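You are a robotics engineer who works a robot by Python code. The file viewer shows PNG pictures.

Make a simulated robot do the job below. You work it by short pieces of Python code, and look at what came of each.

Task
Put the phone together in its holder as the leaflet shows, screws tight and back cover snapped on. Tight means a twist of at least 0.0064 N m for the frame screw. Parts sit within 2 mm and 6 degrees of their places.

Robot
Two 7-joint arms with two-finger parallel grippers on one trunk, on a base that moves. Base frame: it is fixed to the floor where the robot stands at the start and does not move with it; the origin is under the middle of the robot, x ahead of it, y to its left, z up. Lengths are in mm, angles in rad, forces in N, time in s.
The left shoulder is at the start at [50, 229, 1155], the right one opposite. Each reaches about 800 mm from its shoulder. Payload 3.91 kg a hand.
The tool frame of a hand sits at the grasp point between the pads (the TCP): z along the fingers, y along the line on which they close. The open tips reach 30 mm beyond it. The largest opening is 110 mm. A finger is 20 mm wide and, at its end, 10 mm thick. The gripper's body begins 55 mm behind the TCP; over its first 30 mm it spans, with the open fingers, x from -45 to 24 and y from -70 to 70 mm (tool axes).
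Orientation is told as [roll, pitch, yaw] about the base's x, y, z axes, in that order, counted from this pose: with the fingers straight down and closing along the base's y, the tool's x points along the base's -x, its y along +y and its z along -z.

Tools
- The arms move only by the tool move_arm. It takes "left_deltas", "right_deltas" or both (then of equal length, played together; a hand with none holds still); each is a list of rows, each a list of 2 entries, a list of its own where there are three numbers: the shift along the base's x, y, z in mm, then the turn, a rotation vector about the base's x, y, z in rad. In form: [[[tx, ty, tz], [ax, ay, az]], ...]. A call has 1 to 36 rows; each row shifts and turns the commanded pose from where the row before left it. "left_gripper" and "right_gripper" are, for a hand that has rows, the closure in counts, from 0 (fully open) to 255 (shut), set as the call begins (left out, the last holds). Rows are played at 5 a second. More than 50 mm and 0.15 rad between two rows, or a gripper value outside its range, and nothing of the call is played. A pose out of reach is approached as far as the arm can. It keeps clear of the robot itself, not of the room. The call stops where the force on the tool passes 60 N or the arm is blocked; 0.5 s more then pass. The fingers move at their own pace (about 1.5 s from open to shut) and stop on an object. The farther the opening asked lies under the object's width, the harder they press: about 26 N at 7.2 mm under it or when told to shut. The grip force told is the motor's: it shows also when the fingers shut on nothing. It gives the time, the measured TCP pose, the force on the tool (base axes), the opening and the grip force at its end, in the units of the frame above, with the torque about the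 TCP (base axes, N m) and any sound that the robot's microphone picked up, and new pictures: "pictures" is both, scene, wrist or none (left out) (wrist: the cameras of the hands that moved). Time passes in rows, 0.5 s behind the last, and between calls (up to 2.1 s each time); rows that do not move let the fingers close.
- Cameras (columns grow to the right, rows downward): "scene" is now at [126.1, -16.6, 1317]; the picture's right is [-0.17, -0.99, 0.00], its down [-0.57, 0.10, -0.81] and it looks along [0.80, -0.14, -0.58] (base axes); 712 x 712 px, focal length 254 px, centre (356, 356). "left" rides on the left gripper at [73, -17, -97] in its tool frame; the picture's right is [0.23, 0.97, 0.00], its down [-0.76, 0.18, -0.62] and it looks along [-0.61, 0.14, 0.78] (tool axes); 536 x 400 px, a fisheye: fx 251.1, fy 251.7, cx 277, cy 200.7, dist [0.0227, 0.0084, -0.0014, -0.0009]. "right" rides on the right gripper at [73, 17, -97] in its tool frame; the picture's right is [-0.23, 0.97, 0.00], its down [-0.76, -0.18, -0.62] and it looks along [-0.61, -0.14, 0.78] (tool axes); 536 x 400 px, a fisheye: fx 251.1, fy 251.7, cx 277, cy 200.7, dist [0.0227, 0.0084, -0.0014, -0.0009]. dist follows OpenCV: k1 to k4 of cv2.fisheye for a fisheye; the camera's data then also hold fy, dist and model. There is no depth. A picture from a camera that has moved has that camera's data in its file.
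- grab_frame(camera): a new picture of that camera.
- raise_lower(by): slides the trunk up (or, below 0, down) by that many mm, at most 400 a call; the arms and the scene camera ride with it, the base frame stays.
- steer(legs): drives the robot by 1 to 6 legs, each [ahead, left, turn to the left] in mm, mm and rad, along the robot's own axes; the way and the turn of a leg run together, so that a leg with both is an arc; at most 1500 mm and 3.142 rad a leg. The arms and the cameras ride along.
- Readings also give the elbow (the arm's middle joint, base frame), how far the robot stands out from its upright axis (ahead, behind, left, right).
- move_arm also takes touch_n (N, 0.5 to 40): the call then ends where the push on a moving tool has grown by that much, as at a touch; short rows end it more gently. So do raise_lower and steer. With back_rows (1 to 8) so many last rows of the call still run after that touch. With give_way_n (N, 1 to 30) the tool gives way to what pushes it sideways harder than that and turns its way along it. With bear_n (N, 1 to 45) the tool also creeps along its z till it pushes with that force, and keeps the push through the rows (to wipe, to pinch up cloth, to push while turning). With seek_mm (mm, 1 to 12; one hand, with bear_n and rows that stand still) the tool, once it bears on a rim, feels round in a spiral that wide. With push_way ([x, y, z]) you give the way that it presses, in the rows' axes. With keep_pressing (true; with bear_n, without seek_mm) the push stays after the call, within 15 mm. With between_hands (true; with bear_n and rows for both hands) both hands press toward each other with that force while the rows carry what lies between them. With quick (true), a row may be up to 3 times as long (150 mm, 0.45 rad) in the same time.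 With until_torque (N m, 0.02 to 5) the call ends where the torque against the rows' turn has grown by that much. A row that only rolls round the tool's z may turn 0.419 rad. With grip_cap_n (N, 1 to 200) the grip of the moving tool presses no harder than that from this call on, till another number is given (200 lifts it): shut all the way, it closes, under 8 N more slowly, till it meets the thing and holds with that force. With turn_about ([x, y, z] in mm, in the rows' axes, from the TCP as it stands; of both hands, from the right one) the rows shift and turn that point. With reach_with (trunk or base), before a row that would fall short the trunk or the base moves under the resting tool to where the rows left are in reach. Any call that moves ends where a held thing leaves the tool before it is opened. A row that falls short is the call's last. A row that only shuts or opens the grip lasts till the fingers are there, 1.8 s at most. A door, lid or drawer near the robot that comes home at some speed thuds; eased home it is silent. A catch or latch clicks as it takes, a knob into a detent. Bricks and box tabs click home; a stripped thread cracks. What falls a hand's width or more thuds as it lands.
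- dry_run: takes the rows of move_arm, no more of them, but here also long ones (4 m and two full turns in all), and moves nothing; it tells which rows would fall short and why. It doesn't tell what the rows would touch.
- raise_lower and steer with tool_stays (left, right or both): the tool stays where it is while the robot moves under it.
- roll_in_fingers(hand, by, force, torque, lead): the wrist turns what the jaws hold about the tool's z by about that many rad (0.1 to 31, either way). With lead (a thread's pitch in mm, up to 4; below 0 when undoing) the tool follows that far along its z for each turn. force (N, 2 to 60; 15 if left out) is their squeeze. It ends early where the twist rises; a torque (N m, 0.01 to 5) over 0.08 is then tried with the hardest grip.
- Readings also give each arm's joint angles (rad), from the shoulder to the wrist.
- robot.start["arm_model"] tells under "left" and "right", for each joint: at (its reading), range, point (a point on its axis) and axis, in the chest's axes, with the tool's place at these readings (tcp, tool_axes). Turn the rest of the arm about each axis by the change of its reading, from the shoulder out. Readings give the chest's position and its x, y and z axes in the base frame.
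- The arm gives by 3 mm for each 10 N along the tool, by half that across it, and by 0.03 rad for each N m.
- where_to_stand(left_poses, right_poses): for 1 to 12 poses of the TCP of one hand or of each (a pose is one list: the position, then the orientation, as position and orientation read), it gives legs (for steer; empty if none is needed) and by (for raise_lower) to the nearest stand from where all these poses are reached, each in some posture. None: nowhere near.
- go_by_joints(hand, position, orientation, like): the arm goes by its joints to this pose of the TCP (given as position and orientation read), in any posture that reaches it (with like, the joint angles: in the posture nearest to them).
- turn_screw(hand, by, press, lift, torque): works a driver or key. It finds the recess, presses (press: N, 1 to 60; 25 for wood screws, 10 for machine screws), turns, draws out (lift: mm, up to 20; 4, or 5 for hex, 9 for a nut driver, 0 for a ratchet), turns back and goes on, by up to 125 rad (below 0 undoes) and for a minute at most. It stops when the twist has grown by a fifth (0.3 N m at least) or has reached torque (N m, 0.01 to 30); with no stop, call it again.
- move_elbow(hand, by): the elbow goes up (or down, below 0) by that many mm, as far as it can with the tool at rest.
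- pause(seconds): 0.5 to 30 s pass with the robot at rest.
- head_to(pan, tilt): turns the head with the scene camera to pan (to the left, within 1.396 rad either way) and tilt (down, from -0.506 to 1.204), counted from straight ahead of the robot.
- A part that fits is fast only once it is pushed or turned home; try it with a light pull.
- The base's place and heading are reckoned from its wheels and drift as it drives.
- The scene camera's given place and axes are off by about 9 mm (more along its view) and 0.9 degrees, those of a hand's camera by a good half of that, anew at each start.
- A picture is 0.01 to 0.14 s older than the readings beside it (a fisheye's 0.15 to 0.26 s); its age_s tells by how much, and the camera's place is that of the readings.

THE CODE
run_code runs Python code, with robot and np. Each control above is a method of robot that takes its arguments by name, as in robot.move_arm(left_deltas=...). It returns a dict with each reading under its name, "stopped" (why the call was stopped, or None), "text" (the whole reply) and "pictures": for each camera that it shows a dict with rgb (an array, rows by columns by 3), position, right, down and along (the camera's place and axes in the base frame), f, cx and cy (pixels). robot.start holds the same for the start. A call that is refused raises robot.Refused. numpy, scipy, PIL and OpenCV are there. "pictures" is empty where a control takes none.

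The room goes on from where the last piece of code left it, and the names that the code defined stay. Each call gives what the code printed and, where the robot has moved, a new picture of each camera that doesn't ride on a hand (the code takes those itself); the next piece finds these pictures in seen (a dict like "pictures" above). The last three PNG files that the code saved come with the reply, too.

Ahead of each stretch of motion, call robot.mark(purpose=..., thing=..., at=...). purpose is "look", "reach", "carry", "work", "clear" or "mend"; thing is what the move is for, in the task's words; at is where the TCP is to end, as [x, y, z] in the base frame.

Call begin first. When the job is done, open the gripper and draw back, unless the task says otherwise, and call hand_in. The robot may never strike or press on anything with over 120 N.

Request:
begin()

```text
The code runs in /workdir/runs/start0.
time_s: 0.0
left_position: [469.8, 121.9, 1181.6]
left_orientation: [0.0, 0.0, -0.001]
left_force: [0.5, 0.3, -0.2]
left_moment: [0.0, 0.02, 0.02]
left_gripper_width: 110.3
left_grip_force: 0.1
left_joint angles: [1.923, 0.476, -1.384, 1.443, -1.285, 1.944, -2.089]
left_elbow: [317.3, 355.9, 1257.3]
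right_position: [366.1, -312.7, 1097.2]
right_orientation: [-0.002, 0.0, 0.0]
right_force: [0.7, -0.2, 0.0]
right_moment: [0.01, 0.02, -0.01]
right_gripper_width: 109.7
right_grip_force: 0.1
right_joint angles: [-0.342, 2.121, 0.545, 2.046, -1.047, 1.461, -2.454]
right_elbow: [124.9, -487.9, 1311.3]
trunk travel left (down, up): [-375.0, 128.0]
robot x, y, heading: [-0.0, 1.1, -0.005]
stands out: [516.0, 295.0, 421.0, 562.0]
chest position: [-0.5, -1.0, 1154.7]
chest axes: [[1.0, 0.0, 0.0], [0.0, 1.0, 0.0], [0.0, 0.0, 1.0]]
head pan, tilt: [-0.169, 0.62]
at 0 s; pictures: scene
```

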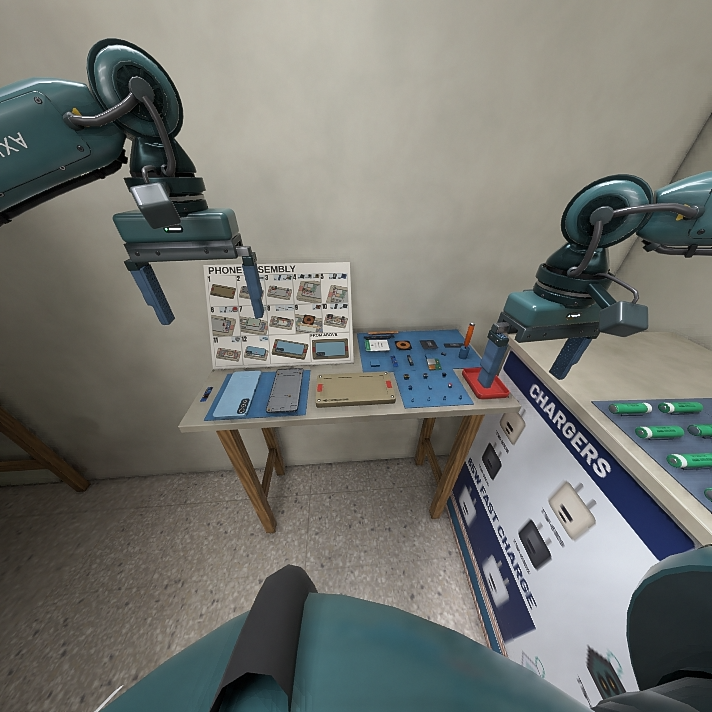

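```python
import json, os
from PIL import Image
import cv2
print({k:v for k,v in robot.start.items() if k not in('pictures',)})
print([m for m in dir(robot) if not m.startswith('_')])
for c in ['scene','left','right']:
    r=robot.grab_frame(camera=c)
    p=r['pictures'][c]
    print(c,{k:v for k,v in p.items() if k!='rgb'})
    im=Image.fromarray(p['rgb'])
    if c=='scene':
        im=im.crop((170,240,530,440)).resize((1440,800),Image.LANCZOS)
    else: im=im.resize((1072,800),Image.LANCZOS)
    im.save(f'{c}.png')
print(os.getcwd())
```

```text
{'stopped': None, 'text': 'time_s: 0.0\nleft_position: [469.8, 121.9, 1181.6]\nleft_orientation: [0.0, 0.0, -0.001]\nleft_force: [0.5, 0.3, -0.2]\nleft_moment: [0.0, 0.02, 0.02]\nleft_gripper_width: 110.3\nleft_grip_force: 0.1\nleft_joint angles: [1.923, 0.476, -1.384, 1.443, -1.285, 1.944, -2.089]\nleft_elbow: [317.3, 355.9, 1257.3]\nright_position: [366.1, -312.7, 1097.2]\nright_orientation: [-0.002, 0.0, 0.0]\nright_force: [0.7, -0.2, 0.0]\nright_moment: [0.01, 0.02, -0.01]\nright_gripper_width: 109.7\nright_grip_force: 0.1\nright_joint angles: [-0.342, 2.121, 0.545, 2.046, -1.047, 1.461, -2.454]\nright_elbow: [124.9, -487.9, 1311.3]\ntrunk travel left (down, up): [-375.0, 128.0]\nrobot x, y, heading: [-0.0, 1.1, -0.005]\nstands out: [516.0, 295.0, 421.0, 562.0]\nchest position: [-0.5, -1.0, 1154.7]\nchest axes: [[1.0, 0.0, 0.0], [0.0, 1.0, 0.0], [0.0, 0.0, 1.0]]\nhead pan, tilt: [-0.169, 0.62]', 'time_s': 0.0, 'left_position': [469.8, 121.9, 1181.6], 'left_orientation': [0.0, 0.0, -0.001], 'left_force': [0.5, 0.3, -0.2], 'left_moment': [0.0, 0.02, 0.02], 'left_gripper_width': 110.3, 'left_grip_force': 0.1, 'left_joint angles': [1.923, 0.476, -1.384, 1.443, -1.285, 1.944, -2.089], 'left_elbow': [317.3, 355.9, 1257.3], 'right_position':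 [366.1, -312.7, 1097.2], 'right_orientation': [-0.002, 0.0, 0.0], 'right_force': [0.7, -0.2, 0.0], 'right_moment': [0.01, 0.02, -0.01], 'right_gripper_width': 109.7, 'right_grip_force': 0.1, 'right_joint angles': [-0.342, 2.121, 0.545, 2.046, -1.047, 1.461, -2.454], 'right_elbow': [124.9, -487.9, 1311.3], 'trunk travel left (down, up)': [-375.0, 128.0], 'robot x, y, heading': [-0.0, 1.1, -0.005], 'stands out': [516.0, 295.0, 421.0, 562.0], 'chest position': [-0.5, -1.0, 1154.7], 'chest axes': [[1.0, 0.0, 0.0], [0.0, 1.0, 0.0], [0.0, 0.0, 1.0]], 'head pan, tilt': [-0.169, 0.62], 'arm_model': {'left': {'at': [1.923, 0.4763, -1.3844, 1.44426, -1.28491, 1.94465, -2.08898], 'range': [[-1.15192, 2.96706], [-0.40143, 2.56563], [-2.56563, 2.56563], [0.03491, 2.51327], [-2.86234, 2.86234], [-2.00713, 2.00713], [-3.00197, 3.00197]], 'point': [[50.0, 164.6, 0.0], [50.0, 229.0, 0.0], [127.6, 271.6, 28.5], [315.8, 353.6, 101.6], [375.7, 287.3, 142.0], [469.8, 122.4, 216.5], [469.8, 122.4, 161.5]], 'axis': [[0.0, -1.0, 0.0], [-0.345, 0.0, 0.9386], [-0.8342, -0.4584, -0.3066], [0.4188, -0.1647, -0.893], [-0.4613, 0.8084, -0.3655], [0.8685, 0.4956, 0.0], [-0.0001, 0.0002, 1.0]], 'slides': [False, False, False, False, False, False, False], 'tcp': [469.8, 122.4, 26.5], 'tool_axes': [[-1.0, -0.0004, -0.0001], [-0.0004, 1.0, -0.0002], [0.0001, -0.0002, -1.0]]}, 'right': {'at': [-0.34174, 2.12005, 0.54437, 2.04483, -1.04772, 1.46084, -2.45428], 'range': [[-1.15192, 2.96706], [-0.40143, 2.56563], [-2.56563, 2.56563], [0.03491, 2.51327], [-2.86234, 2.86234], [-2.00713, 2.00713], [-3.00197, 3.00197]], 'point': [[50.0, -164.6, 0.0], [50.0, -229.0, 0.0], [66.3, -308.3, 45.7], [123.3, -488.0, 155.1], [209.0, -440.2, 154.5], [365.8, -311.7, 132.2], [365.9, -311.7, 77.2]], 'axis': [[0.0, -1.0, 0.0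], [-0.9422, 0.0, 0.3352], [0.175, -0.8529, 0.4919], [-0.2434, 0.4467, 0.861], [0.7689, 0.6299, -0.1094], [-0.6337, 0.7736, -0.0003], [0.0004, 0.0, -1.0]], 'slides': [False, False, False, False, False, False, False], 'tcp': [365.9, -311.7, -57.8], 'tool_axes': [[-1.0, 0.001, -0.0004], [0.001, 1.0, 0.0], [0.0004, 0.0, -1.0]]}}}
['Refused', 'start']
scene {'position': array([ 126.1,  -16.6, 1317. ]), 'right': array([-0.1685, -0.9857,  0.    ]), 'down': array([-0.5728,  0.0979, -0.8138]), 'along': array([ 0.8022, -0.1371, -0.5811]), 'f': 254.1, 'cx': 356.0, 'cy': 356.0, 'age_s': 0.096}
left {'position': array([ 397.8,  107.9, 1279.5]), 'right': array([-0.2273,  0.9738,  0.001 ]), 'down': array([0.7615, 0.1771, 0.6234]), 'along': array([ 0.6069,  0.1426, -0.7819]), 'f': 251.1, 'cx': 277.0, 'cy': 200.7, 'fy': 251.7, 'dist': array([ 0.0227,  0.0084, -0.0014, -0.0009]), 'model': 'fisheye', 'age_s': 0.193}
right {'position': array([ 292.8, -294.8, 1194. ]), 'right': array([0.2276, 0.9737, 0.0016]), 'down': array([ 0.7614, -0.1789,  0.623 ]), 'along': array([ 0.607 , -0.1405, -0.7822]), 'f': 251.1, 'cx': 277.0, 'cy': 200.7, 'fy': 251.7, 'dist': array([ 0.0227,  0.0084, -0.0014, -0.0009]), 'model': 'fisheye', 'age_s': 0.211}
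/workdir/runs/start0
at 0 s; pictures: scene.png, left.png, right.png
```

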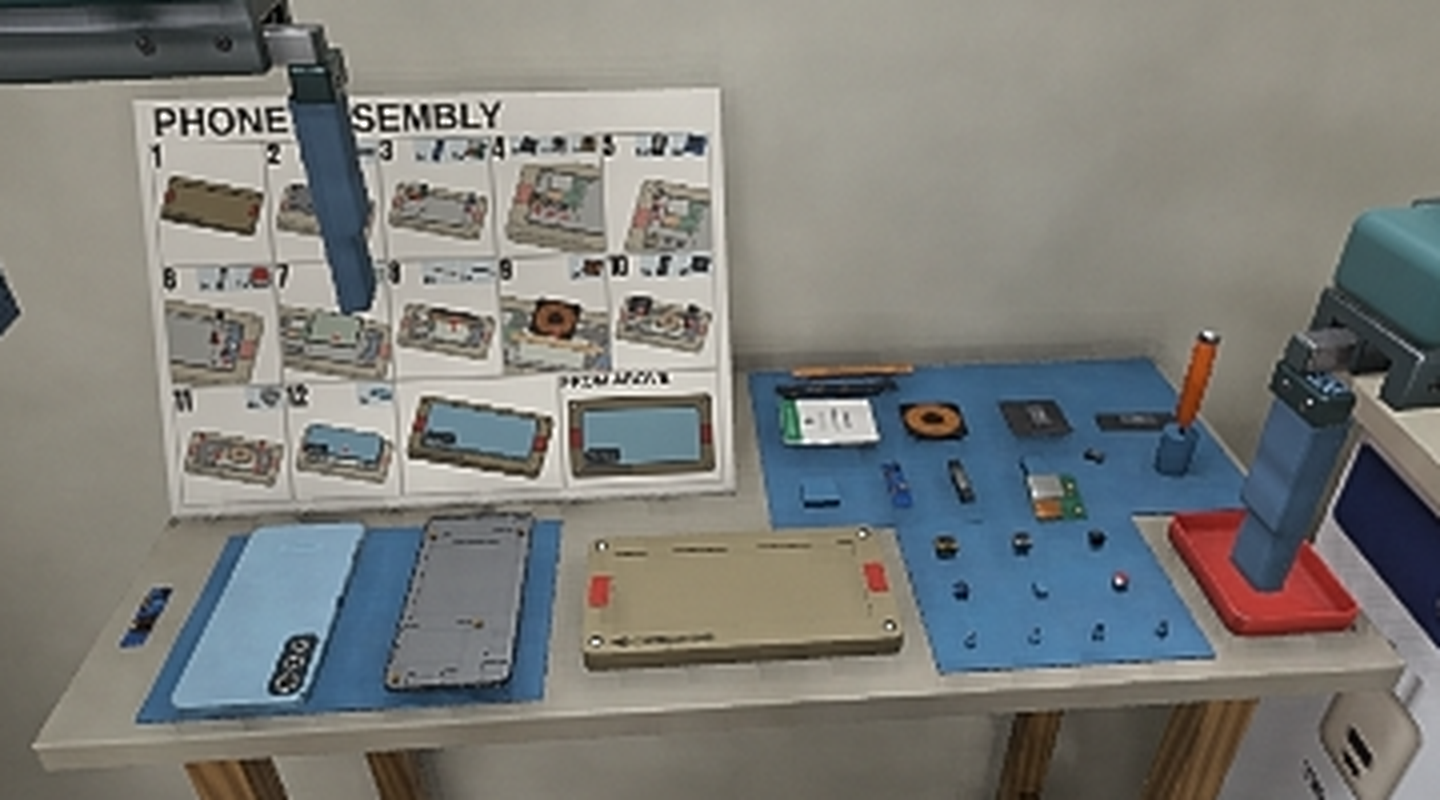

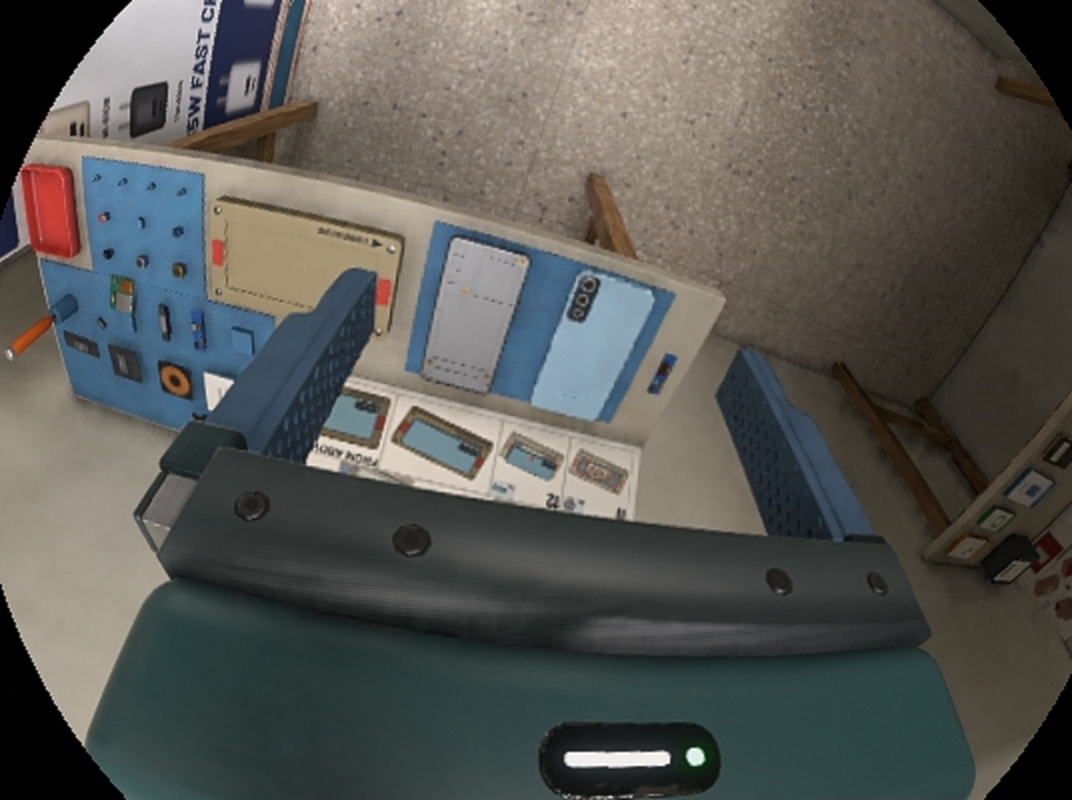

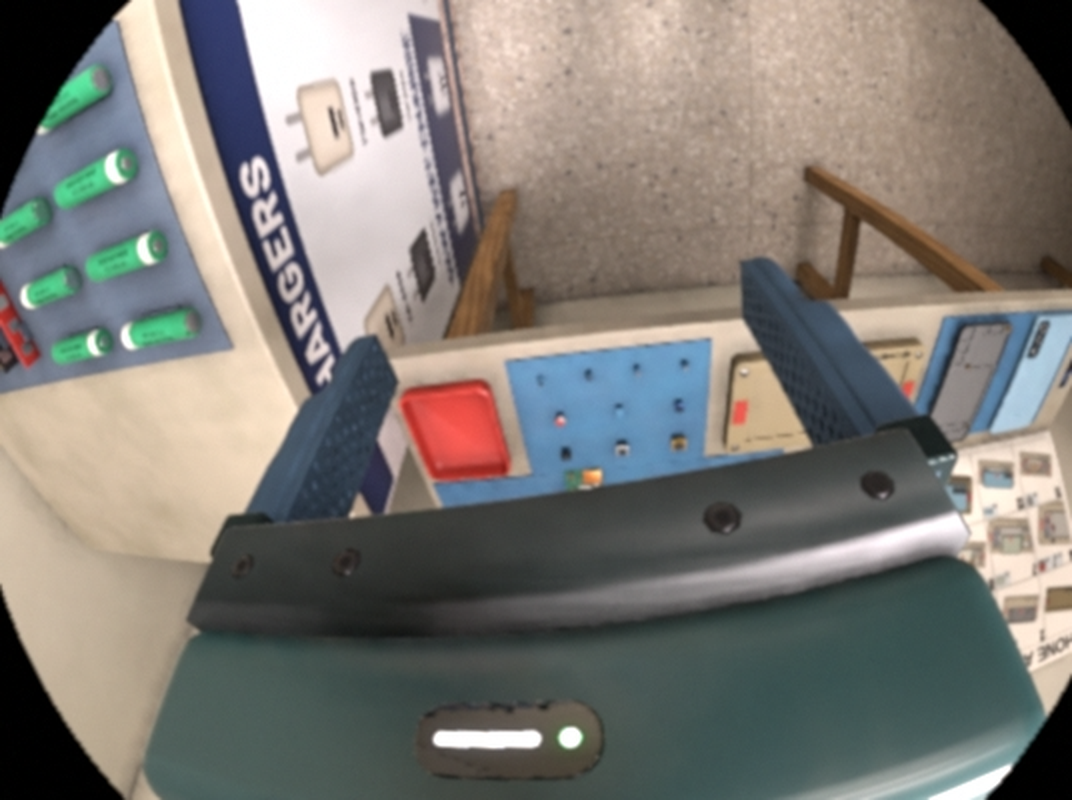

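```python
from scipy.spatial.transform import Rotation as Rot
from scipy.optimize import least_squares
from PIL import ImageDraw
import pickle
np.set_printoptions(precision=2,suppress=True,linewidth=160)
def Rc(p):
    R=np.array([p['right'],p['down'],p['along']],float).T
    u,s,vt=np.linalg.svd(R); return u@vt
def proj(p,X):
    X=np.asarray(X,float); c=(X-p['position'])@Rc(p)
    if p.get('model')=='fisheye':
        r=np.hypot(c[...,0],c[...,1])+1e-12; th=np.arctan2(r,c[...,2]); k=p['dist']
        td=th*(1+k[0]*th**2+k[1]*th**4+k[2]*th**6+k[3]*th**8)
        return np.stack([p['cx']+p['f']*td*c[...,0]/r,p['cy']+p['fy']*td*c[...,1]/r],-1)
    return np.stack([p['cx']+p['f']*c[...,0]/c[...,2],p['cy']+p['f']*c[...,1]/c[...,2]],-1)
def ray(p,uv):
    uv=np.asarray(uv,float)
    if p.get('model')=='fisheye':
        a=(uv[...,0]-p['cx'])/p['f']; b=(uv[...,1]-p['cy'])/p['fy']; td=np.hypot(a,b)+1e-12; th=td.copy(); k=p['dist']
        for i in range(15): th=td/(1+k[0]*th**2+k[1]*th**4+k[2]*th**6+k[3]*th**8)
        c=np.stack([np.sin(th)*a/td,np.sin(th)*b/td,np.cos(th)],-1)
    else:
        c=np.stack([(uv[...,0]-p['cx'])/p['f'],(uv[...,1]-p['cy'])/p['f'],np.ones(uv.shape[:-1])],-1); c/=np.linalg.norm(c,axis=-1,keepdims=True)
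    return c@Rc(p).T
def onz(p,uv,z):
    d=ray(p,uv); t=(z-p['position'][2])/d[...,2]; return p['position']+d*np.asarray(t)[...,None]
def tri(obs):
    A=np.zeros((3,3));b=np.zeros(3)
    for p,uv in obs:
        d=ray(p,uv); M=np.eye(3)-np.outer(d,d); A+=M; b+=M@p['position']
    X=np.linalg.solve(A,b)
    return X,[float(np.round(np.linalg.norm(proj(p,X)-uv),1)) for p,uv in obs]
def rect(p,o,ex,ey,w,h,s):
    # o top-left, ex/ey unit vectors, w,h mm, s px/mm
    j,i=np.meshgrid(np.arange(int(w*s)),np.arange(int(h*s)))
    X=np.asarray(o,float)+j[...,None]/s*np.asarray(ex,float)+i[...,None]/s*np.asarray(ey,float)
    uv=proj(p,X).astype(np.float32)
    return cv2.remap(p['rgb'],uv[...,0],uv[...,1],cv2.INTER_CUBIC)
def top(p,x0,x1,y0,y1,z,s,grid=10,gain=1.0):
    im=rect(p,[x1,y1,z],[0,-1,0],[-1,0,0],y1-y0,x1-x0,s)
    im=np.clip(255*(im/255.)**(1/gain),0,255).astype(np.uint8)
    I=Image.fromarray(im); d=ImageDraw.Draw(I)
    if grid:
        for x in np.arange(np.ceil(x0/grid)*grid,x1,grid):
            v=(x1-x)*s; d.line([(0,v),(8,v)],fill=(255,255,0)); d.text((10,v-5),f'{x:.0f}',fill=(255,255,0))
        for y in np.arange(np.ceil(y0/grid)*grid,y1,grid):
            u=(y1-y)*s; d.line([(u,0),(u,8)],fill=(255,255,0)); d.text((u-8,10),f'{y:.0f}',fill=(255,255,0))
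    return I
P0={c:robot.grab_frame(camera=c)['pictures'][c] for c in ['scene','left','right']}
S=lambda u,v:(170+(u+.5)/4-.5,240+(v+.5)/4-.5)
H=lambda u,v:((u+.5)/2-.5,(v+.5)/2-.5)
s,l,r_=P0['scene'],P0['left'],P0['right']
print('holder screws',tri([(s,S(889,625)),(l,H(218,210)),(r_,H(744,372))]))
print(tri([(s,S(863,534)),(l,H(219,292)),(r_,H(735,443))]))
print(tri([(s,S(595,641)),(l,H(392,248))]))
print(tri([(s,S(601,546)),(l,H(378,330))]))
print('mat corner',tri([(s,S(1214,657)),(l,H(82,156)),(r_,H(506,361))]))
print(tri([(s,S(940,673)),(l,H(204,174)),(r_,H(711,338))]))
print('table corner',tri([(s,S(33,746)),(l,H(725,298))]))
print('leaflet bl',tri([(s,S(172,515)),(l,H(641,447))]))
print('driver top',tri([(s,S(1208,337)),(l,H(11,354))]))
```

```text
holder screws (array([ 570.27, -186.86,  852.79]), [1.9, 0.5, 3.3])
(array([ 661.38, -194.64,  851.89]), [2.1, 1.6, 4.5])
(array([583.38,   0.6 , 862.86]), [0.5, 0.7])
(array([672.06,  -8.08, 864.54]), [0.5, 0.6])
mat corner (array([ 521.44, -388.4 ,  840.09]), [1.7, 0.8, 3.3])
(array([ 538.78, -212.09,  838.  ]), [1.9, 0.6, 3.3])
table corner (array([565.74, 318.44, 852.28]), [0.0, 0.0])
leaflet bl (array([767.18, 297.2 , 859.  ]), [0.4, 0.5])
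driver top (array([ 713.85, -457.17,  965.42]), [0.2, 0.3])
at 0 s; pictures: none, as the robot has not moved
```

```python
top(s,450,900,-560,380,845,1.5,grid=50).save('a.png')
top(l,450,900,-560,380,845,1.5,grid=50).save('b.png')
top(r_,450,900,-560,380,845,1.5,grid=50).save('c.png')
```

```text
at 0 s; pictures: a.png, b.png, c.png
```

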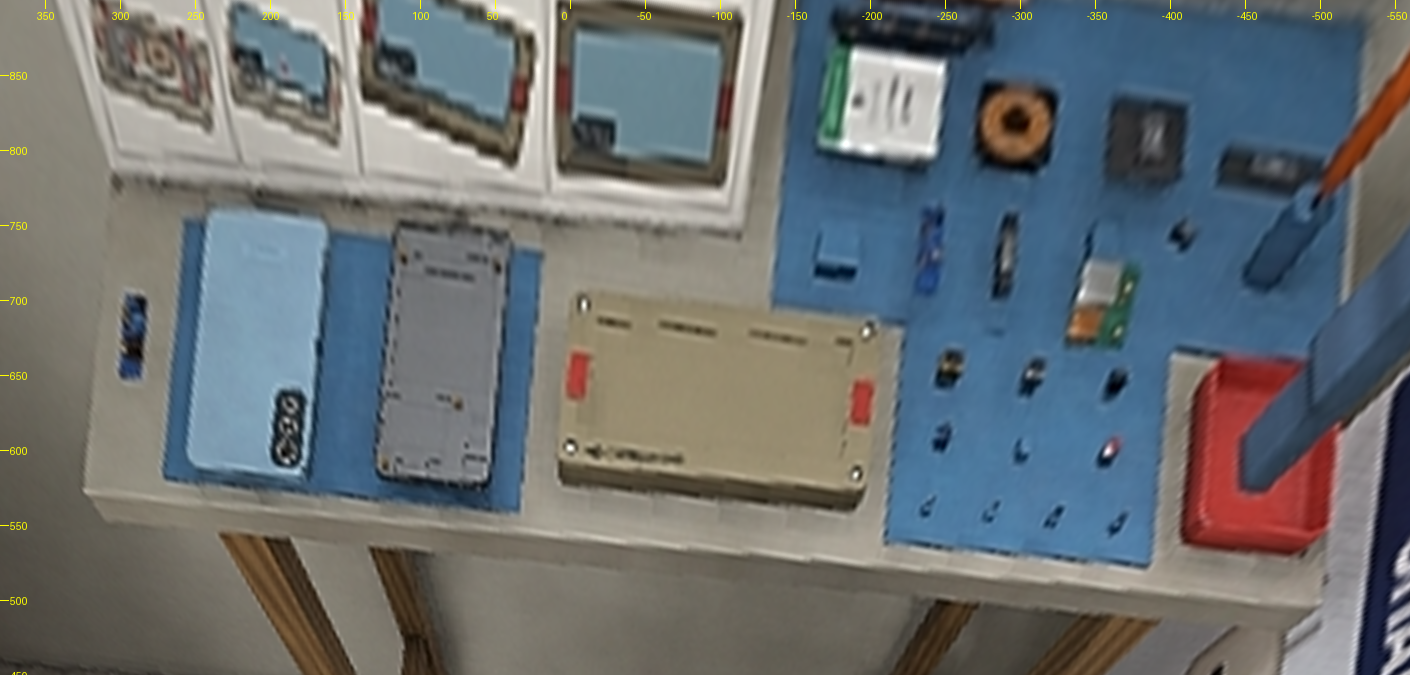

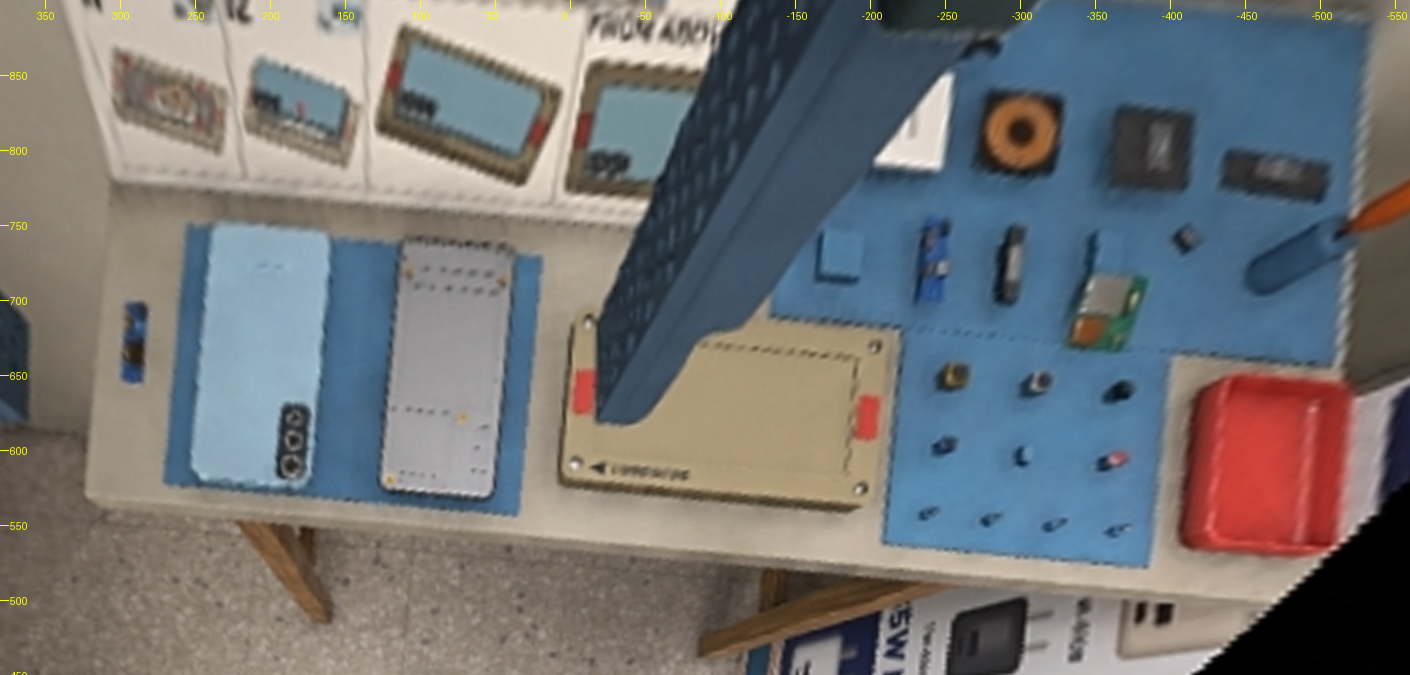

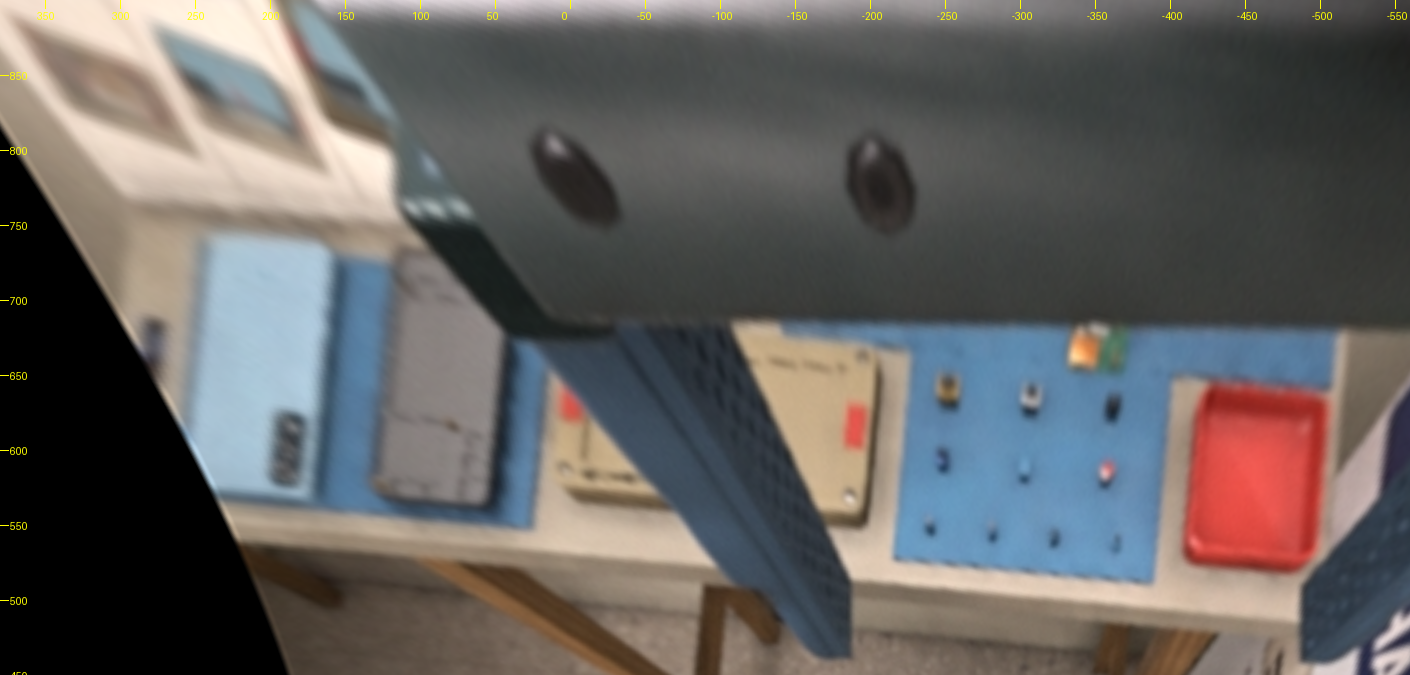

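```python
for uv in [(447,505),(488,640),(272,532),(436,518),(280,474),(420,464),(100,483),(400,460)]:
    print(uv,onz(s,uv,0))
print('counter mat corner',tri([(s,(591,401)),(r_,H(231,349))]))
print('battery tip',tri([(s,(612,408)),(r_,H(195,323))]))
for uv in [(505,345),(712,550)]:
    print(onz(s,uv,900),onz(s,uv,950),onz(s,uv,1000))
# leaflet: corners
bl=onz(s,S(172,517),845); br=onz(s,S(735,493),845)
print(bl,br,np.linalg.norm(bl-br),np.arctan2(*(br-bl)[[0,1]]))
print('12 label',tri([(s,S(298,398)),(l,H(553,500))]),'11',tri([(s,S(183,401)),(l,H(620,512))]))
ex=(br-bl)/np.linalg.norm(br-bl)
for nm,b,uv in [('tl',bl,S(133,100)),('tr',br,S(720,88))]:
    d=ray(s,uv); t=((b-s['position'])@ex)/(d@ex); print(nm,s['position']+t*d)
Image.fromarray(s['rgb']).resize((1424,1424),Image.LANCZOS).save('a.png')
```

```text
(447, 505) [ 631.3  -555.07    0.  ]
(488, 640) [ 191.89 -493.45    0.  ]
(272, 532) [656.61 278.55   0.  ]
(436, 518) [ 585.82 -477.6     0.  ]
(280, 474) [931.63 262.41   0.  ]
(420, 464) [ 859.6  -504.99    0.  ]
(100, 483) [1040.19 1189.79    0.  ]
(400, 460) [ 901.98 -402.29    0.  ]
counter mat corner (array([ 383.98, -510.43,  971.75]), [2.1, 2.3])
battery tip (array([ 356.46, -515.85,  981.96]), [1.1, 1.2])
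[ 682.37 -566.12  900.  ] [ 615.67 -500.23  950.  ] [ 548.97 -434.34 1000.  ]
[ 170.77 -517.14  900.  ] [ 165.42 -457.13  950.  ] [ 160.06 -397.11 1000.  ]
[784.59 304.99 845.  ] [ 743.12 -113.86  845.  ] 420.9012011458594 -3.042903124771497
12 label (array([808.72, 201.37, 922.93]), [0.4, 0.6]) 11 (array([799.21, 274.71, 934.32]), [0.3, 0.3])
tl [ 933.59  290.24 1107.1 ]
tr [ 896.65 -129.06 1106.17]
at 0 s; pictures: a.png
```

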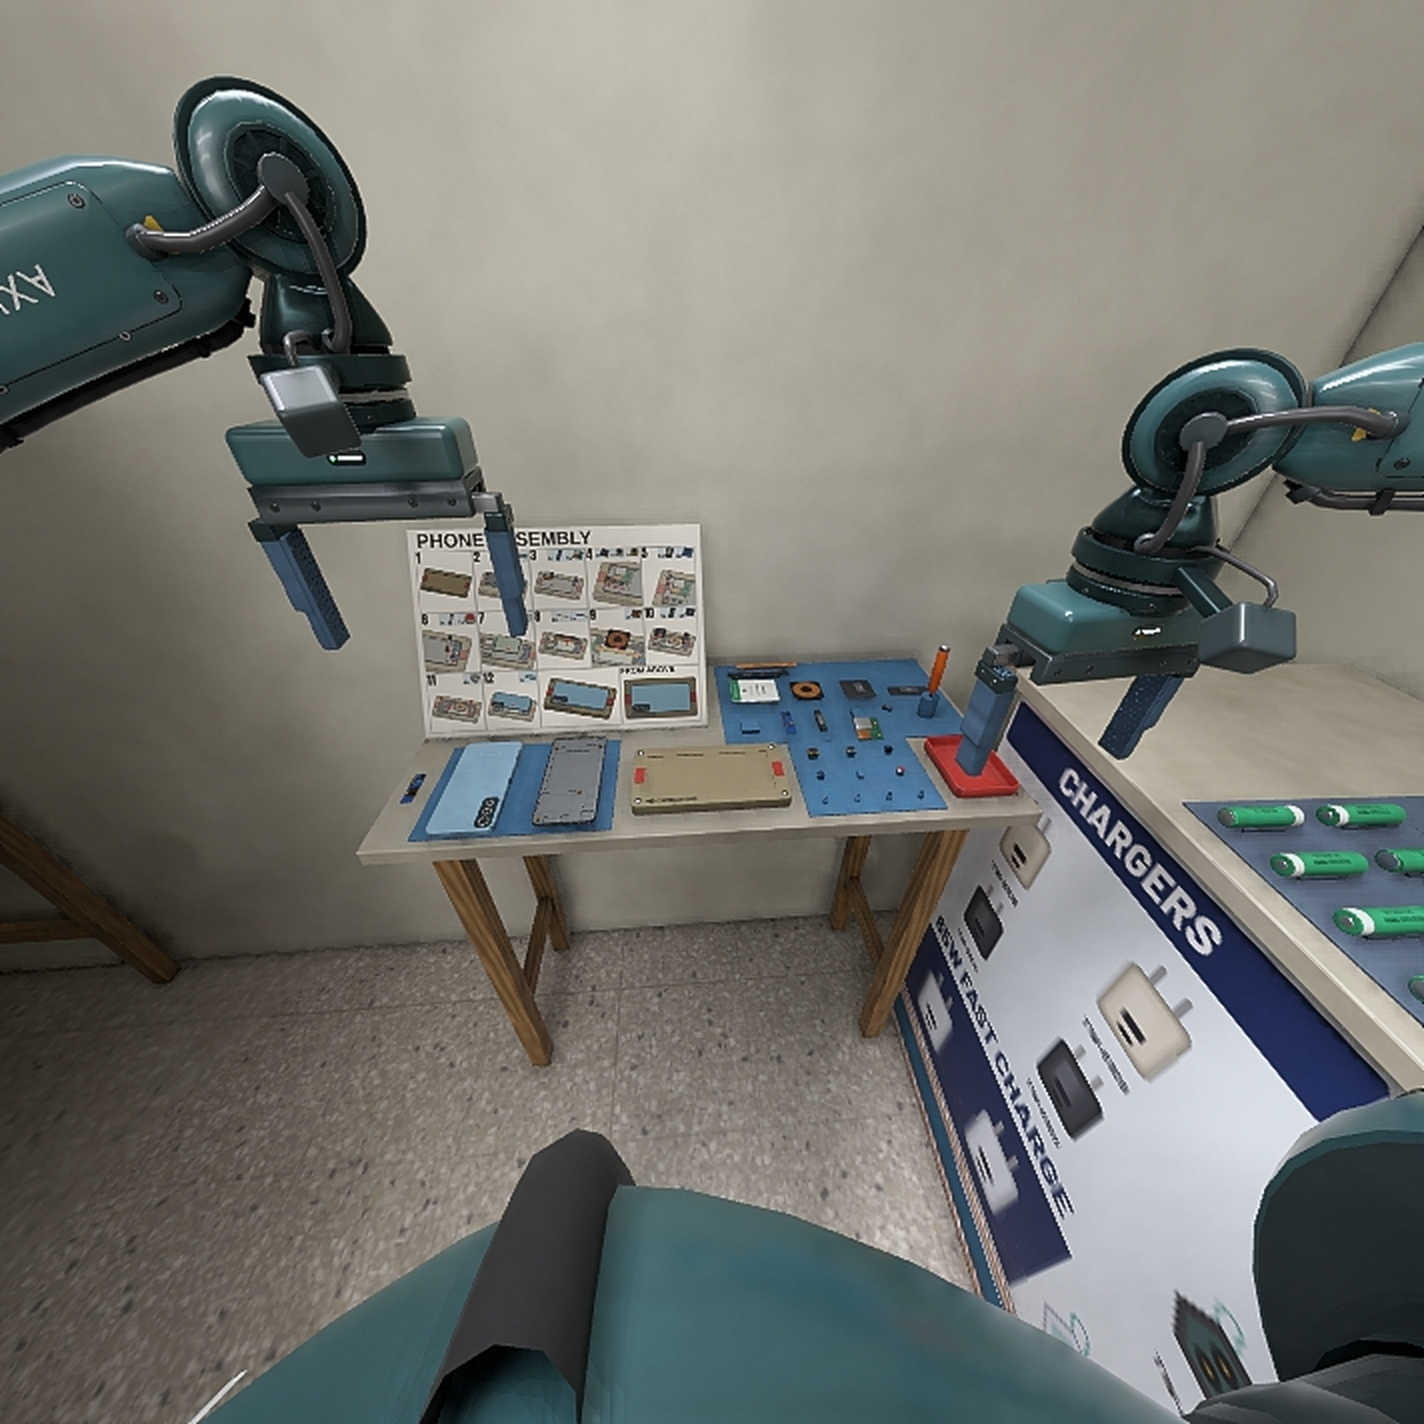

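```python
AM=robot.start['arm_model']
R0=np.diag([-1.,1,-1])
def Rori(o): return Rot.from_euler('xyz',o).as_matrix()@R0
def oriR(R): return Rot.from_matrix(R@R0.T).as_euler('xyz')
def fk(hand,q):
    m=AM[hand]; R=np.eye(3); t=np.zeros(3); pts=[]
    for i in range(7):
        a=np.array(m['axis'][i]); a/=np.linalg.norm(a); p=np.array(m['point'][i])
        pts.append(R@p+t)
        Ri=Rot.from_rotvec(a*(q[i]-m['at'][i])).as_matrix()
        t=t+R@(p-Ri@p); R=R@Ri
    return R@np.array(m['tcp'])+t, R@np.array(m['tool_axes']).T, np.array(pts)
def ik(hand,pos,R,chest,head,q0=None,w=0.5):
    m=AM[hand]; Rb=Rot.from_euler('z',head).as_matrix()
    p=Rb.T@(np.array(pos)-chest); Rt=Rb.T@R
    q0=np.array(m['at'] if q0 is None else q0); lo,hi=np.array(m['range']).T
    def f(q):
        a,b,_=fk(hand,q); return np.r_[a-p,200*Rot.from_matrix(b@Rt.T).as_rotvec(),w*(q-q0)]
    r=least_squares(f,np.clip(q0,lo+.06,hi-.06),bounds=(lo+.05,hi-.05))
    return r.x,np.linalg.norm(r.fun[:6]),chest+Rb@fk(hand,r.x)[2][3]
for ch in [np.array([250,-100,1120.]),np.array([280,-110,1120.])]:
    print(ch)
    for hand,nm,pos,yaws in [('right','flex',(880,-230,890),[0,1.57,-1.57]),('right','cov',(780,-470,890),[0,1.57,-1.57]),('right','small',(550,-240,890),[0,1.57,-1.57,3.1]),('right','hold',(630,-30,890),[0,1.57,-1.57,3.1]),('left','cover',(665,205,890),[0,-1.57]),('left','hold',(625,-97,890),[0,-1.57,1.57])]:
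        for y in yaws:
            q,e,el=ik(hand,pos,Rori([0,0,y-.096]),ch,-.096)
            print(hand,nm,y,q,round(e,1),el)
print(robot.where_to_stand(left_poses=[[665,205,880,0,0,-.1],[625,-97,880,0,0,-1.67]],right_poses=[[880,-230,880,0,0,1.47],[780,-470,880,0,0,1.47],[550,-240,880,0,0,-.1],[630,-30,880,0,0,-.1]])['text'])
```

```text
[ 250. -100. 1120.]
right flex 0 [-1.1   2.52  0.87  1.66 -1.24  0.73 -2.3 ] 159.0 [ 498.43 -523.97 1226.16]
right flex 1.57 [-1.1   2.52  0.79  1.88 -2.01  0.54 -2.95] 185.2 [ 498.31 -524.92 1224.69]
right flex -1.57 [-1.1   2.52  0.87  1.66 -1.24  0.73 -0.73] 158.9 [ 498.43 -523.98 1226.15]
right cov 0 [-1.1   2.52  0.6   1.34 -0.97  1.01 -2.78] 15.6 [ 497.66 -527.23 1221.76]
right cov 1.57 [-0.89  2.52  0.17  1.85 -2.24  0.22 -2.95] 123.6 [ 469.31 -530.93 1263.4 ]
right cov -1.57 [-1.1   2.52  0.6   1.34 -0.97  1.01 -1.21] 15.6 [ 497.66 -527.23 1221.76]
right small 0 [-1.1   2.52  0.95  2.32 -1.51  1.02 -1.58] 17.5 [ 498.44 -523.26 1227.4 ]
right small 1.57 [-1.1   2.52  0.94  2.4  -1.65  1.02 -2.95] 28.1 [ 498.45 -523.29 1227.35]
right small -1.57 [-1.1   2.52  0.95  2.32 -1.51  1.02 -0.01] 17.4 [ 498.44 -523.26 1227.4 ]
right small 3.1 [-0.76  2.52  0.32  2.46 -2.81  0.07 -2.95] 186.8 [ 449.46 -526.56 1291.71]
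right hold 0 [-1.1   2.52  1.06  2.23 -1.44  0.7  -1.63] 181.8 [ 498.31 -522.25 1229.46]
right hold 1.57 [-1.1   2.52  1.06  2.3  -1.64  0.69 -2.95] 184.0 [ 498.31 -522.28 1229.39]
right hold -1.57 [-1.1   2.52  1.06  2.23 -1.44  0.7  -0.06] 181.8 [ 498.31 -522.25 1229.46]
right hold 3.1 [-1.1   2.52  0.77  2.35 -2.81  0.18 -2.95] 250.1 [ 497.61 -524.99 1226.02]
left cover 0 [ 1.55  1.32 -1.68  2.03 -1.64  1.46 -2.42] 0.0 [ 446.    407.81 1115.42]
left cover -1.57 [ 2.11  0.95 -2.52  2.34 -2.04  1.21 -2.95] 118.3 [ 516.27  350.09 1204.55]
left hold 0 [ 1.48  0.42 -1.61  1.94 -1.67  1.53 -1.61] 0.0 [ 620.74  203.22 1094.04]
left hold -1.57 [ 1.85  0.32 -2.    2.04 -1.57  1.17 -2.95] 28.7 [ 618.36  175.58 1195.85]
left hold 1.57 [ 1.42  0.42 -1.54  1.94 -1.71  1.59 -0.05] 0.0 [ 618.69  203.54 1077.08]
[ 280. -110. 1120.]
right flex 0 [-1.1   2.52  0.89  1.71 -1.26  0.75 -2.24] 145.9 [ 528.44 -533.83 1226.39]
right flex 1.57 [-1.1   2.52  0.81  1.93 -1.97  0.59 -2.95] 172.0 [ 528.35 -534.65 1225.09]
right flex -1.57 [-1.1   2.52  0.89  1.71 -1.26  0.75 -0.67] 145.8 [ 528.44 -533.83 1226.39]
right cov 0 [-1.1   2.49  0.63  1.41 -1.03  1.05 -2.71] 0.0 [ 524.06 -541.83 1220.56]
right cov 1.57 [-0.85  2.52  0.15  1.94 -2.22  0.28 -2.95] 114.4 [ 492.41 -540.52 1272.71]
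right cov -1.57 [-1.08  2.52  0.58  1.41 -0.99  1.03 -1.15] 0.0 [ 525.72 -537.2  1225.89]
right small 0 [-1.1   2.52  0.96  2.42 -1.55  1.01 -1.47] 21.7 [ 528.44 -533.12 1227.67]
right small 1.57 [-1.1   2.52  0.96  2.45 -1.61  1.02 -2.95] 23.9 [ 528.44 -533.12 1227.66]
right small -1.57 [-1.1   2.52  0.96  2.42 -1.55  1.01  0.1 ] 21.7 [ 528.44 -533.12 1227.67]
right small 3.1 [-0.79  2.52  0.33  2.46 -2.81  0.02 -2.95] 187.6 [ 484.07 -536.85 1286.64]
right hold 0 [-1.1   2.52  1.08  2.29 -1.46  0.69 -1.57] 184.1 [ 528.28 -532.13 1229.72]
right hold 1.57 [-1.1   2.52  1.07  2.34 -1.6   0.69 -2.95] 185.4 [ 528.28 -532.14 1229.69]
right hold -1.57 [-1.1   2.52  1.07  2.29 -1.46  0.69 -0.  ] 184.1 [ 528.28 -532.13 1229.71]
right hold 3.1 [-1.1   2.52  0.78  2.41 -2.81  0.21 -2.95] 248.8 [ 527.84 -534.89 1225.72]
left cover 0 [ 1.56  1.42 -1.7   2.14 -1.65  1.45 -2.42] 0.0 [ 447.09  408.77 1116.57]
left cover -1.57 [ 2.11  1.   -2.52  2.42 -2.04  1.28 -2.95] 116.8 [ 536.43  350.29 1198.4 ]
left hold 0 [ 1.47  0.45 -1.61  2.07 -1.69  1.54 -1.52] 0.0 [ 647.83  202.51 1091.11]
left hold -1.57 [ 1.82  0.37 -1.96  2.11 -1.57  1.21 -2.95] 16.4 [ 648.17  178.75 1185.65]
left hold 1.57 [ 1.4   0.45 -1.53  2.07 -1.73  1.61  0.04] 0.0 [ 645.06  202.81 1070.93]
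legs: [[300.0, -75.0, 0.0], [0.0, 0.0, 0.262]]
by: 100.0
at 0 s; pictures: scene
```

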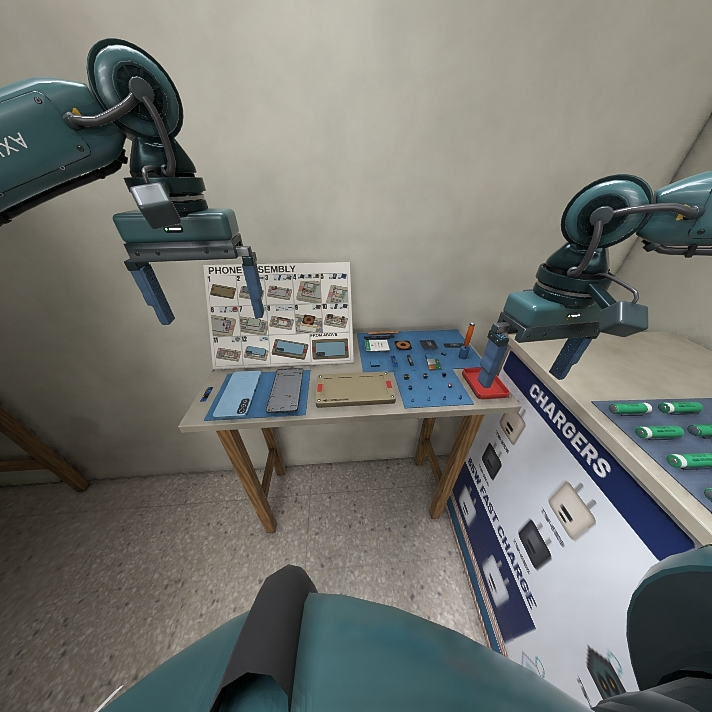

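```python
qg=np.array([1.5,0.6,-1.65,2.0,-1.65,1.5,-1.0])
for ch in [np.array([260,-100,1120.]),np.array([280,-130,1100.])]:
    print(ch)
    for hand,nm,pos,yaws in [('right','flex',(880,-230,890),[0,1.57,-1.57]),('right','cov',(780,-470,890),[0,1.57,-1.57]),('right','drv',(710,-460,1030),[0,-1.57]),('right','small',(550,-240,890),[0,1.57,-1.57,3.1]),('right','hold',(630,-30,890),[0,1.57,-1.57,3.1]),('right','hold2',(630,-170,890),[0,1.57,-1.57,3.1]),('left','cover',(665,205,890),[0,3.14]),('left','hold',(625,-97,890),[0,-1.57,1.57])]:
        for y in yaws:
            best=None
            for q7 in (-2,0,2):
                q0=qg.copy(); q0[6]=q7
                a=ik(hand,pos,Rori([0,0,y-.096]),ch,-.096,q0,w=0.3)
                if best is None or a[1]<best[1]-.5: best=a
            print(hand,nm,y,best[0],round(best[1],1),best[2])
```

```text
[ 260. -100. 1120.]
right flex 0 [ 1.51 -0.03 -1.59  0.47 -1.59  1.51 -2.63] 0.0 [ 597.81 -332.02 1099.65]
right flex 1.57 [ 1.5  -0.03 -1.58  0.48 -1.59  1.51  2.08] 0.0 [ 597.79 -332.09 1099.31]
right flex -1.57 [ 1.51 -0.03 -1.58  0.48 -1.59  1.51 -1.06] 0.0 [ 597.8  -332.23 1099.48]
right cov 0 [ 1.51  0.81 -1.61  1.28 -1.59  1.48 -2.66] 0.0 [ 495.4  -563.46 1106.2 ]
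right cov 1.57 [ 1.5   0.81 -1.59  1.28 -1.59  1.49  2.05] 0.0 [ 495.23 -563.5  1104.51]
right cov -1.57 [ 1.51  0.81 -1.6   1.28 -1.59  1.49 -1.09] 0.0 [ 495.27 -563.52 1105.4 ]
right drv 0 [ 1.74  0.98 -1.49  1.61 -1.47  1.79 -2.5 ] 0.0 [ 449.93 -595.6  1153.66]
right drv -1.57 [ 1.77  0.98 -1.54  1.61 -1.45  1.77 -0.93] 0.0 [ 448.62 -595.69 1158.86]
right small 0 [ 1.49  0.69 -1.65  2.32 -1.7   1.52 -1.51] 0.0 [ 519.4  -538.64 1098.05]
right small 1.57 [ 2.05  0.49 -2.21  2.35 -1.57  1.02 -2.95] 11.3 [ 528.83 -489.12 1238.18]
right small -1.57 [ 1.41  0.7  -1.57  2.32 -1.73  1.58  0.05] 0.0 [ 516.8  -538.97 1080.64]
right small 3.1 [ 1.43  0.7  -1.59  2.32 -1.72  1.56  1.67] 0.0 [ 517.59 -538.95 1085.45]
right hold 0 [ 1.49 -0.04 -1.62  1.58 -1.65  1.53 -1.52] 0.0 [ 597.4  -328.63 1094.5 ]
right hold 1.57 [ 2.14 -0.3  -2.25  1.58 -0.83  0.86  2.95] 0.0 [ 549.39 -251.56 1266.63]
right hold -1.57 [ 1.44 -0.04 -1.57  1.58 -1.7   1.58  0.05] 0.0 [ 595.86 -328.86 1079.95]
right hold 3.1 [ 1.46 -0.04 -1.59  1.58 -1.68  1.56  1.66] 0.0 [ 596.47 -328.83 1084.97]
right hold2 0 [ 1.5   0.4  -1.63  1.93 -1.66  1.51 -1.61] 0.0 [ 568.65 -463.83 1098.63]
right hold2 1.57 [ 1.02  0.32 -1.12  1.92 -2.    1.96  2.95] 4.5 [ 539.43 -437.59  970.98]
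right hold2 -1.57 [ 1.45  0.41 -1.57  1.93 -1.69  1.57 -0.05] 0.0 [ 567.04 -464.11 1084.12]
right hold2 3.1 [ 1.46  0.41 -1.59  1.93 -1.68  1.55  1.57] 0.0 [ 567.59 -464.08 1088.6 ]
left cover 0 [ 1.52  1.34 -1.65  2.07 -1.64  1.46 -2.41] 0.0 [ 448.59  410.9  1113.51]
left cover 3.14 [ 1.51  1.35 -1.64  2.07 -1.65  1.47  0.73] 0.0 [ 448.46  410.94 1112.9 ]
left hold 0 [ 1.5   0.42 -1.63  1.98 -1.67  1.52 -1.58] 0.0 [ 631.13  202.97 1098.08]
left hold -1.57 [ 1.    0.34 -1.11  1.97 -2.    1.96  2.95] 9.5 [594.55 185.01 966.41]
left hold 1.57 [ 1.44  0.42 -1.57  1.98 -1.7   1.57 -0.02] 0.0 [ 629.41  203.58 1082.48]
[ 280. -130. 1100.]
right flex 0 [ 1.54  0.01 -1.58  0.69 -1.58  1.54 -2.47] 0.0 [ 617.98 -377.21 1089.92]
right flex 1.57 [ 1.54  0.02 -1.58  0.69 -1.59  1.54  2.25] 0.0 [ 617.96 -377.24 1089.34]
right flex -1.57 [ 1.54  0.02 -1.58  0.69 -1.58  1.54 -0.9 ] 0.0 [ 617.96 -377.35 1089.65]
right cov 0 [ 1.55  0.83 -1.6   1.44 -1.58  1.52 -2.53] 0.0 [ 508.96 -599.43 1094.39]
right cov 1.57 [ 1.54  0.83 -1.59  1.44 -1.58  1.53  2.18] 0.0 [ 508.89 -599.45 1093.27]
right cov -1.57 [ 1.55  0.83 -1.6   1.44 -1.58  1.53 -0.96] 0.0 [ 508.87 -599.48 1093.85]
right drv 0 [ 1.77  0.97 -1.46  1.71 -1.41  1.83 -2.38] 0.0 [ 470.76 -624.07 1140.81]
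right drv -1.57 [ 1.83  0.97 -1.53  1.71 -1.39  1.8  -0.81] 0.0 [ 468.18 -624.23 1149.15]
right small 0 [ 1.53  0.58 -1.62  2.35 -1.64  1.55 -1.37] 0.0 [ 562.42 -540.38 1088.48]
right small 1.57 [ 1.56  0.58 -1.64  2.35 -1.63  1.52 -2.94] 0.0 [ 562.94 -539.97 1096.43]
right small -1.57 [ 1.49  0.58 -1.57  2.35 -1.66  1.59  0.2 ] 0.0 [ 561.53 -540.57 1077.27]
right small 3.1 [ 1.5   0.58 -1.59  2.35 -1.65  1.57  1.81] 0.0 [ 561.84 -540.51 1080.43]
right hold 0 [ 1.53 -0.14 -1.59  1.55 -1.61  1.55 -1.45] 0.0 [ 616.49 -330.38 1086.31]
right hold 1.57 [ 2.2  -0.35 -2.2   1.55 -0.75  0.89  2.95] 4.3 [ 556.61 -264.18 1257.79]
right hold -1.57 [ 1.5  -0.14 -1.57  1.55 -1.64  1.58  0.12] 0.0 [ 616.01 -330.47 1077.99]
right hold 3.1 [ 1.51 -0.14 -1.58  1.55 -1.63  1.57  1.73] 0.0 [ 616.21 -330.43 1080.94]
right hold2 0 [ 1.54  0.32 -1.6   1.95 -1.62  1.54 -1.51] 0.0 [ 599.52 -469.06 1089.27]
right hold2 1.57 [ 2.27 -0.   -2.33  1.95 -0.94  0.76  2.95] 0.0 [ 553.76 -371.69 1289.59]
right hold2 -1.57 [ 1.51  0.32 -1.57  1.95 -1.64  1.57  0.06] 0.0 [ 599.04 -469.2  1080.85]
right hold2 3.1 [ 1.52  0.32 -1.58  1.95 -1.63  1.56  1.67] 0.0 [ 599.22 -469.15 1083.51]
left cover 0 [ 1.54  1.47 -1.61  2.12 -1.61  1.51 -2.49] 0.0 [ 431.45  393.38 1097.77]
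left cover 3.14 [ 1.54  1.47 -1.61  2.12 -1.61  1.51  0.65] 0.0 [ 431.39  393.39 1097.71]
left hold 0 [ 1.54  0.52 -1.61  2.12 -1.62  1.54 -1.54] 0.0 [ 642.17  202.9  1090.53]
left hold -1.57 [ 2.33  0.15 -2.41  2.12 -1.04  0.71  2.95] 0.0 [ 588.68  103.98 1300.57]
left hold 1.57 [ 1.51  0.52 -1.58  2.12 -1.64  1.57  0.03] 0.0 [ 641.7   203.15 1082.4 ]
at 0 s; pictures: none, as the robot has not moved
```

```python
r=robot.dry_run(right_deltas=[[[-10,360,-200],[0,0,0]]]); print(r['text'])
r=robot.dry_run(right_deltas=[[[250,240,-200],[0,0,0]]]); print(r['text'])
print(ik('right',[380,-220,1100],Rori([0,0,0]),np.array([0,0,1155.]),0,qg,w=.3))
```

```text
right hand would fall short: row 1 (row 1: joint 1, 2 at its end (1 is at the shoulder); short by 173.0 mm and 0.0 rad; another posture of the arm reaches the last pose; with reach_with the robot looks for a place from which the rows are in reach)
right hand would fall short: row 1 (row 1: joint 1, 2 at its end (1 is at the shoulder); short by 179.0 mm and 0.0 rad; another posture of the arm reaches the last pose; with reach_with the robot looks for a place from which the rows are in reach)
(array([ 1.76,  0.95, -1.33,  2.03, -1.29,  1.87, -2.01]), np.float64(0.0006605652846515633), array([ 241.54, -470.04, 1196.5 ]))
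at 0 s; pictures: scene
```

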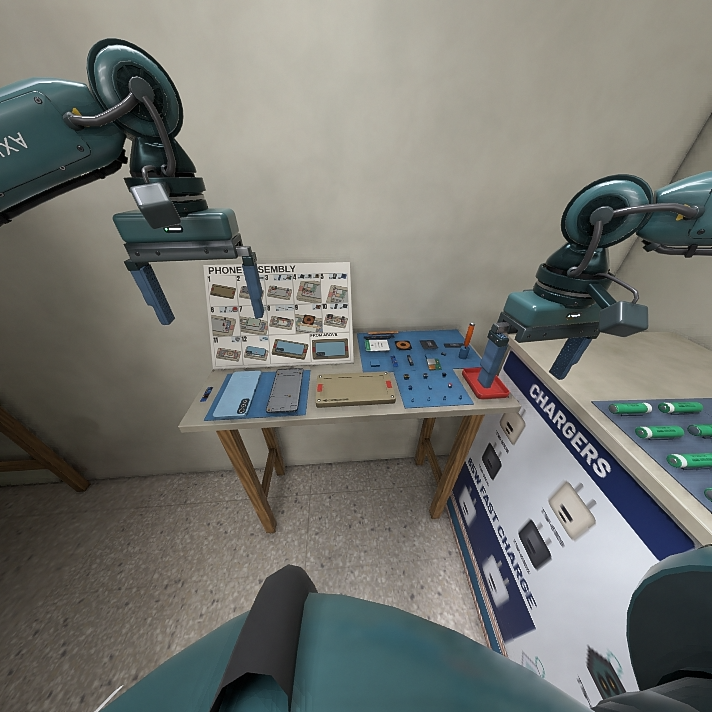

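```python
qa=np.array(AM['right']['at']); qb=np.array([1.76,0.95,-1.33,2.03,-1.29,1.87,-2.01])
for t in np.linspace(0,1,6):
    a,b,pts=fk('right',qa+(qb-qa)*t); print(a+[0,0,1155],pts[3]+[0,0,1155])
robot.mark(purpose='reach',thing='phone parts on the table',at=[380,-220,1100])
r=robot.go_by_joints(hand='right',position=[380,-220,1100],orientation=[0,0,0],like=list(qb))
print(r['text'])
```

```text
[ 365.9 -311.7 1097.2] [ 123.3 -488.  1310.1]
[ 342.04 -373.3  1096.14] [  61.83 -522.68 1255.61]
[ 336.18 -373.56 1072.37] [  57.07 -538.32 1182.95]
[ 352.05 -327.56 1059.65] [ 106.23 -533.75 1133.19]
[ 370.   -265.67 1071.34] [ 181.15 -509.98 1136.05]
[ 379.52 -219.61 1100.38] [ 241.67 -469.91 1196.64]
time_s: 4.6
left_position: [469.7, 121.9, 1181.9]
left_orientation: [0.0, 0.0, -0.001]
left_force: [0.4, 0.3, -0.1]
left_moment: [-0.02, -0.02, 0.05]
left_gripper_width: 110.3
left_grip_force: 0.1
left_joint angles: [1.922, 0.476, -1.382, 1.443, -1.286, 1.946, -2.089]
left_elbow: [314.5, 355.0, 1253.9]
right_position: [381.1, -219.3, 1100.0]
right_orientation: [-0.004, 0.0, 0.001]
right_force: [0.4, -0.4, -0.4]
right_moment: [-0.01, 0.02, -0.01]
right_gripper_width: 109.7
right_grip_force: 0.1
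right_joint angles: [1.824, 0.956, -1.408, 2.026, -1.271, 1.834, -2.019]
right_elbow: [238.1, -469.2, 1205.1]
trunk travel left (down, up): [-375.0, 128.0]
robot x, y, heading: [-0.0, 1.1, -0.005]
stands out: [516.0, 295.0, 421.0, 534.0]
chest position: [-0.6, -1.0, 1154.6]
chest axes: [[1.0, 0.0, 0.0001], [0.0, 1.0, 0.0], [-0.0001, 0.0, 1.0]]
head pan, tilt: [-0.169, 0.62]
at 5 s; pictures: scene
```

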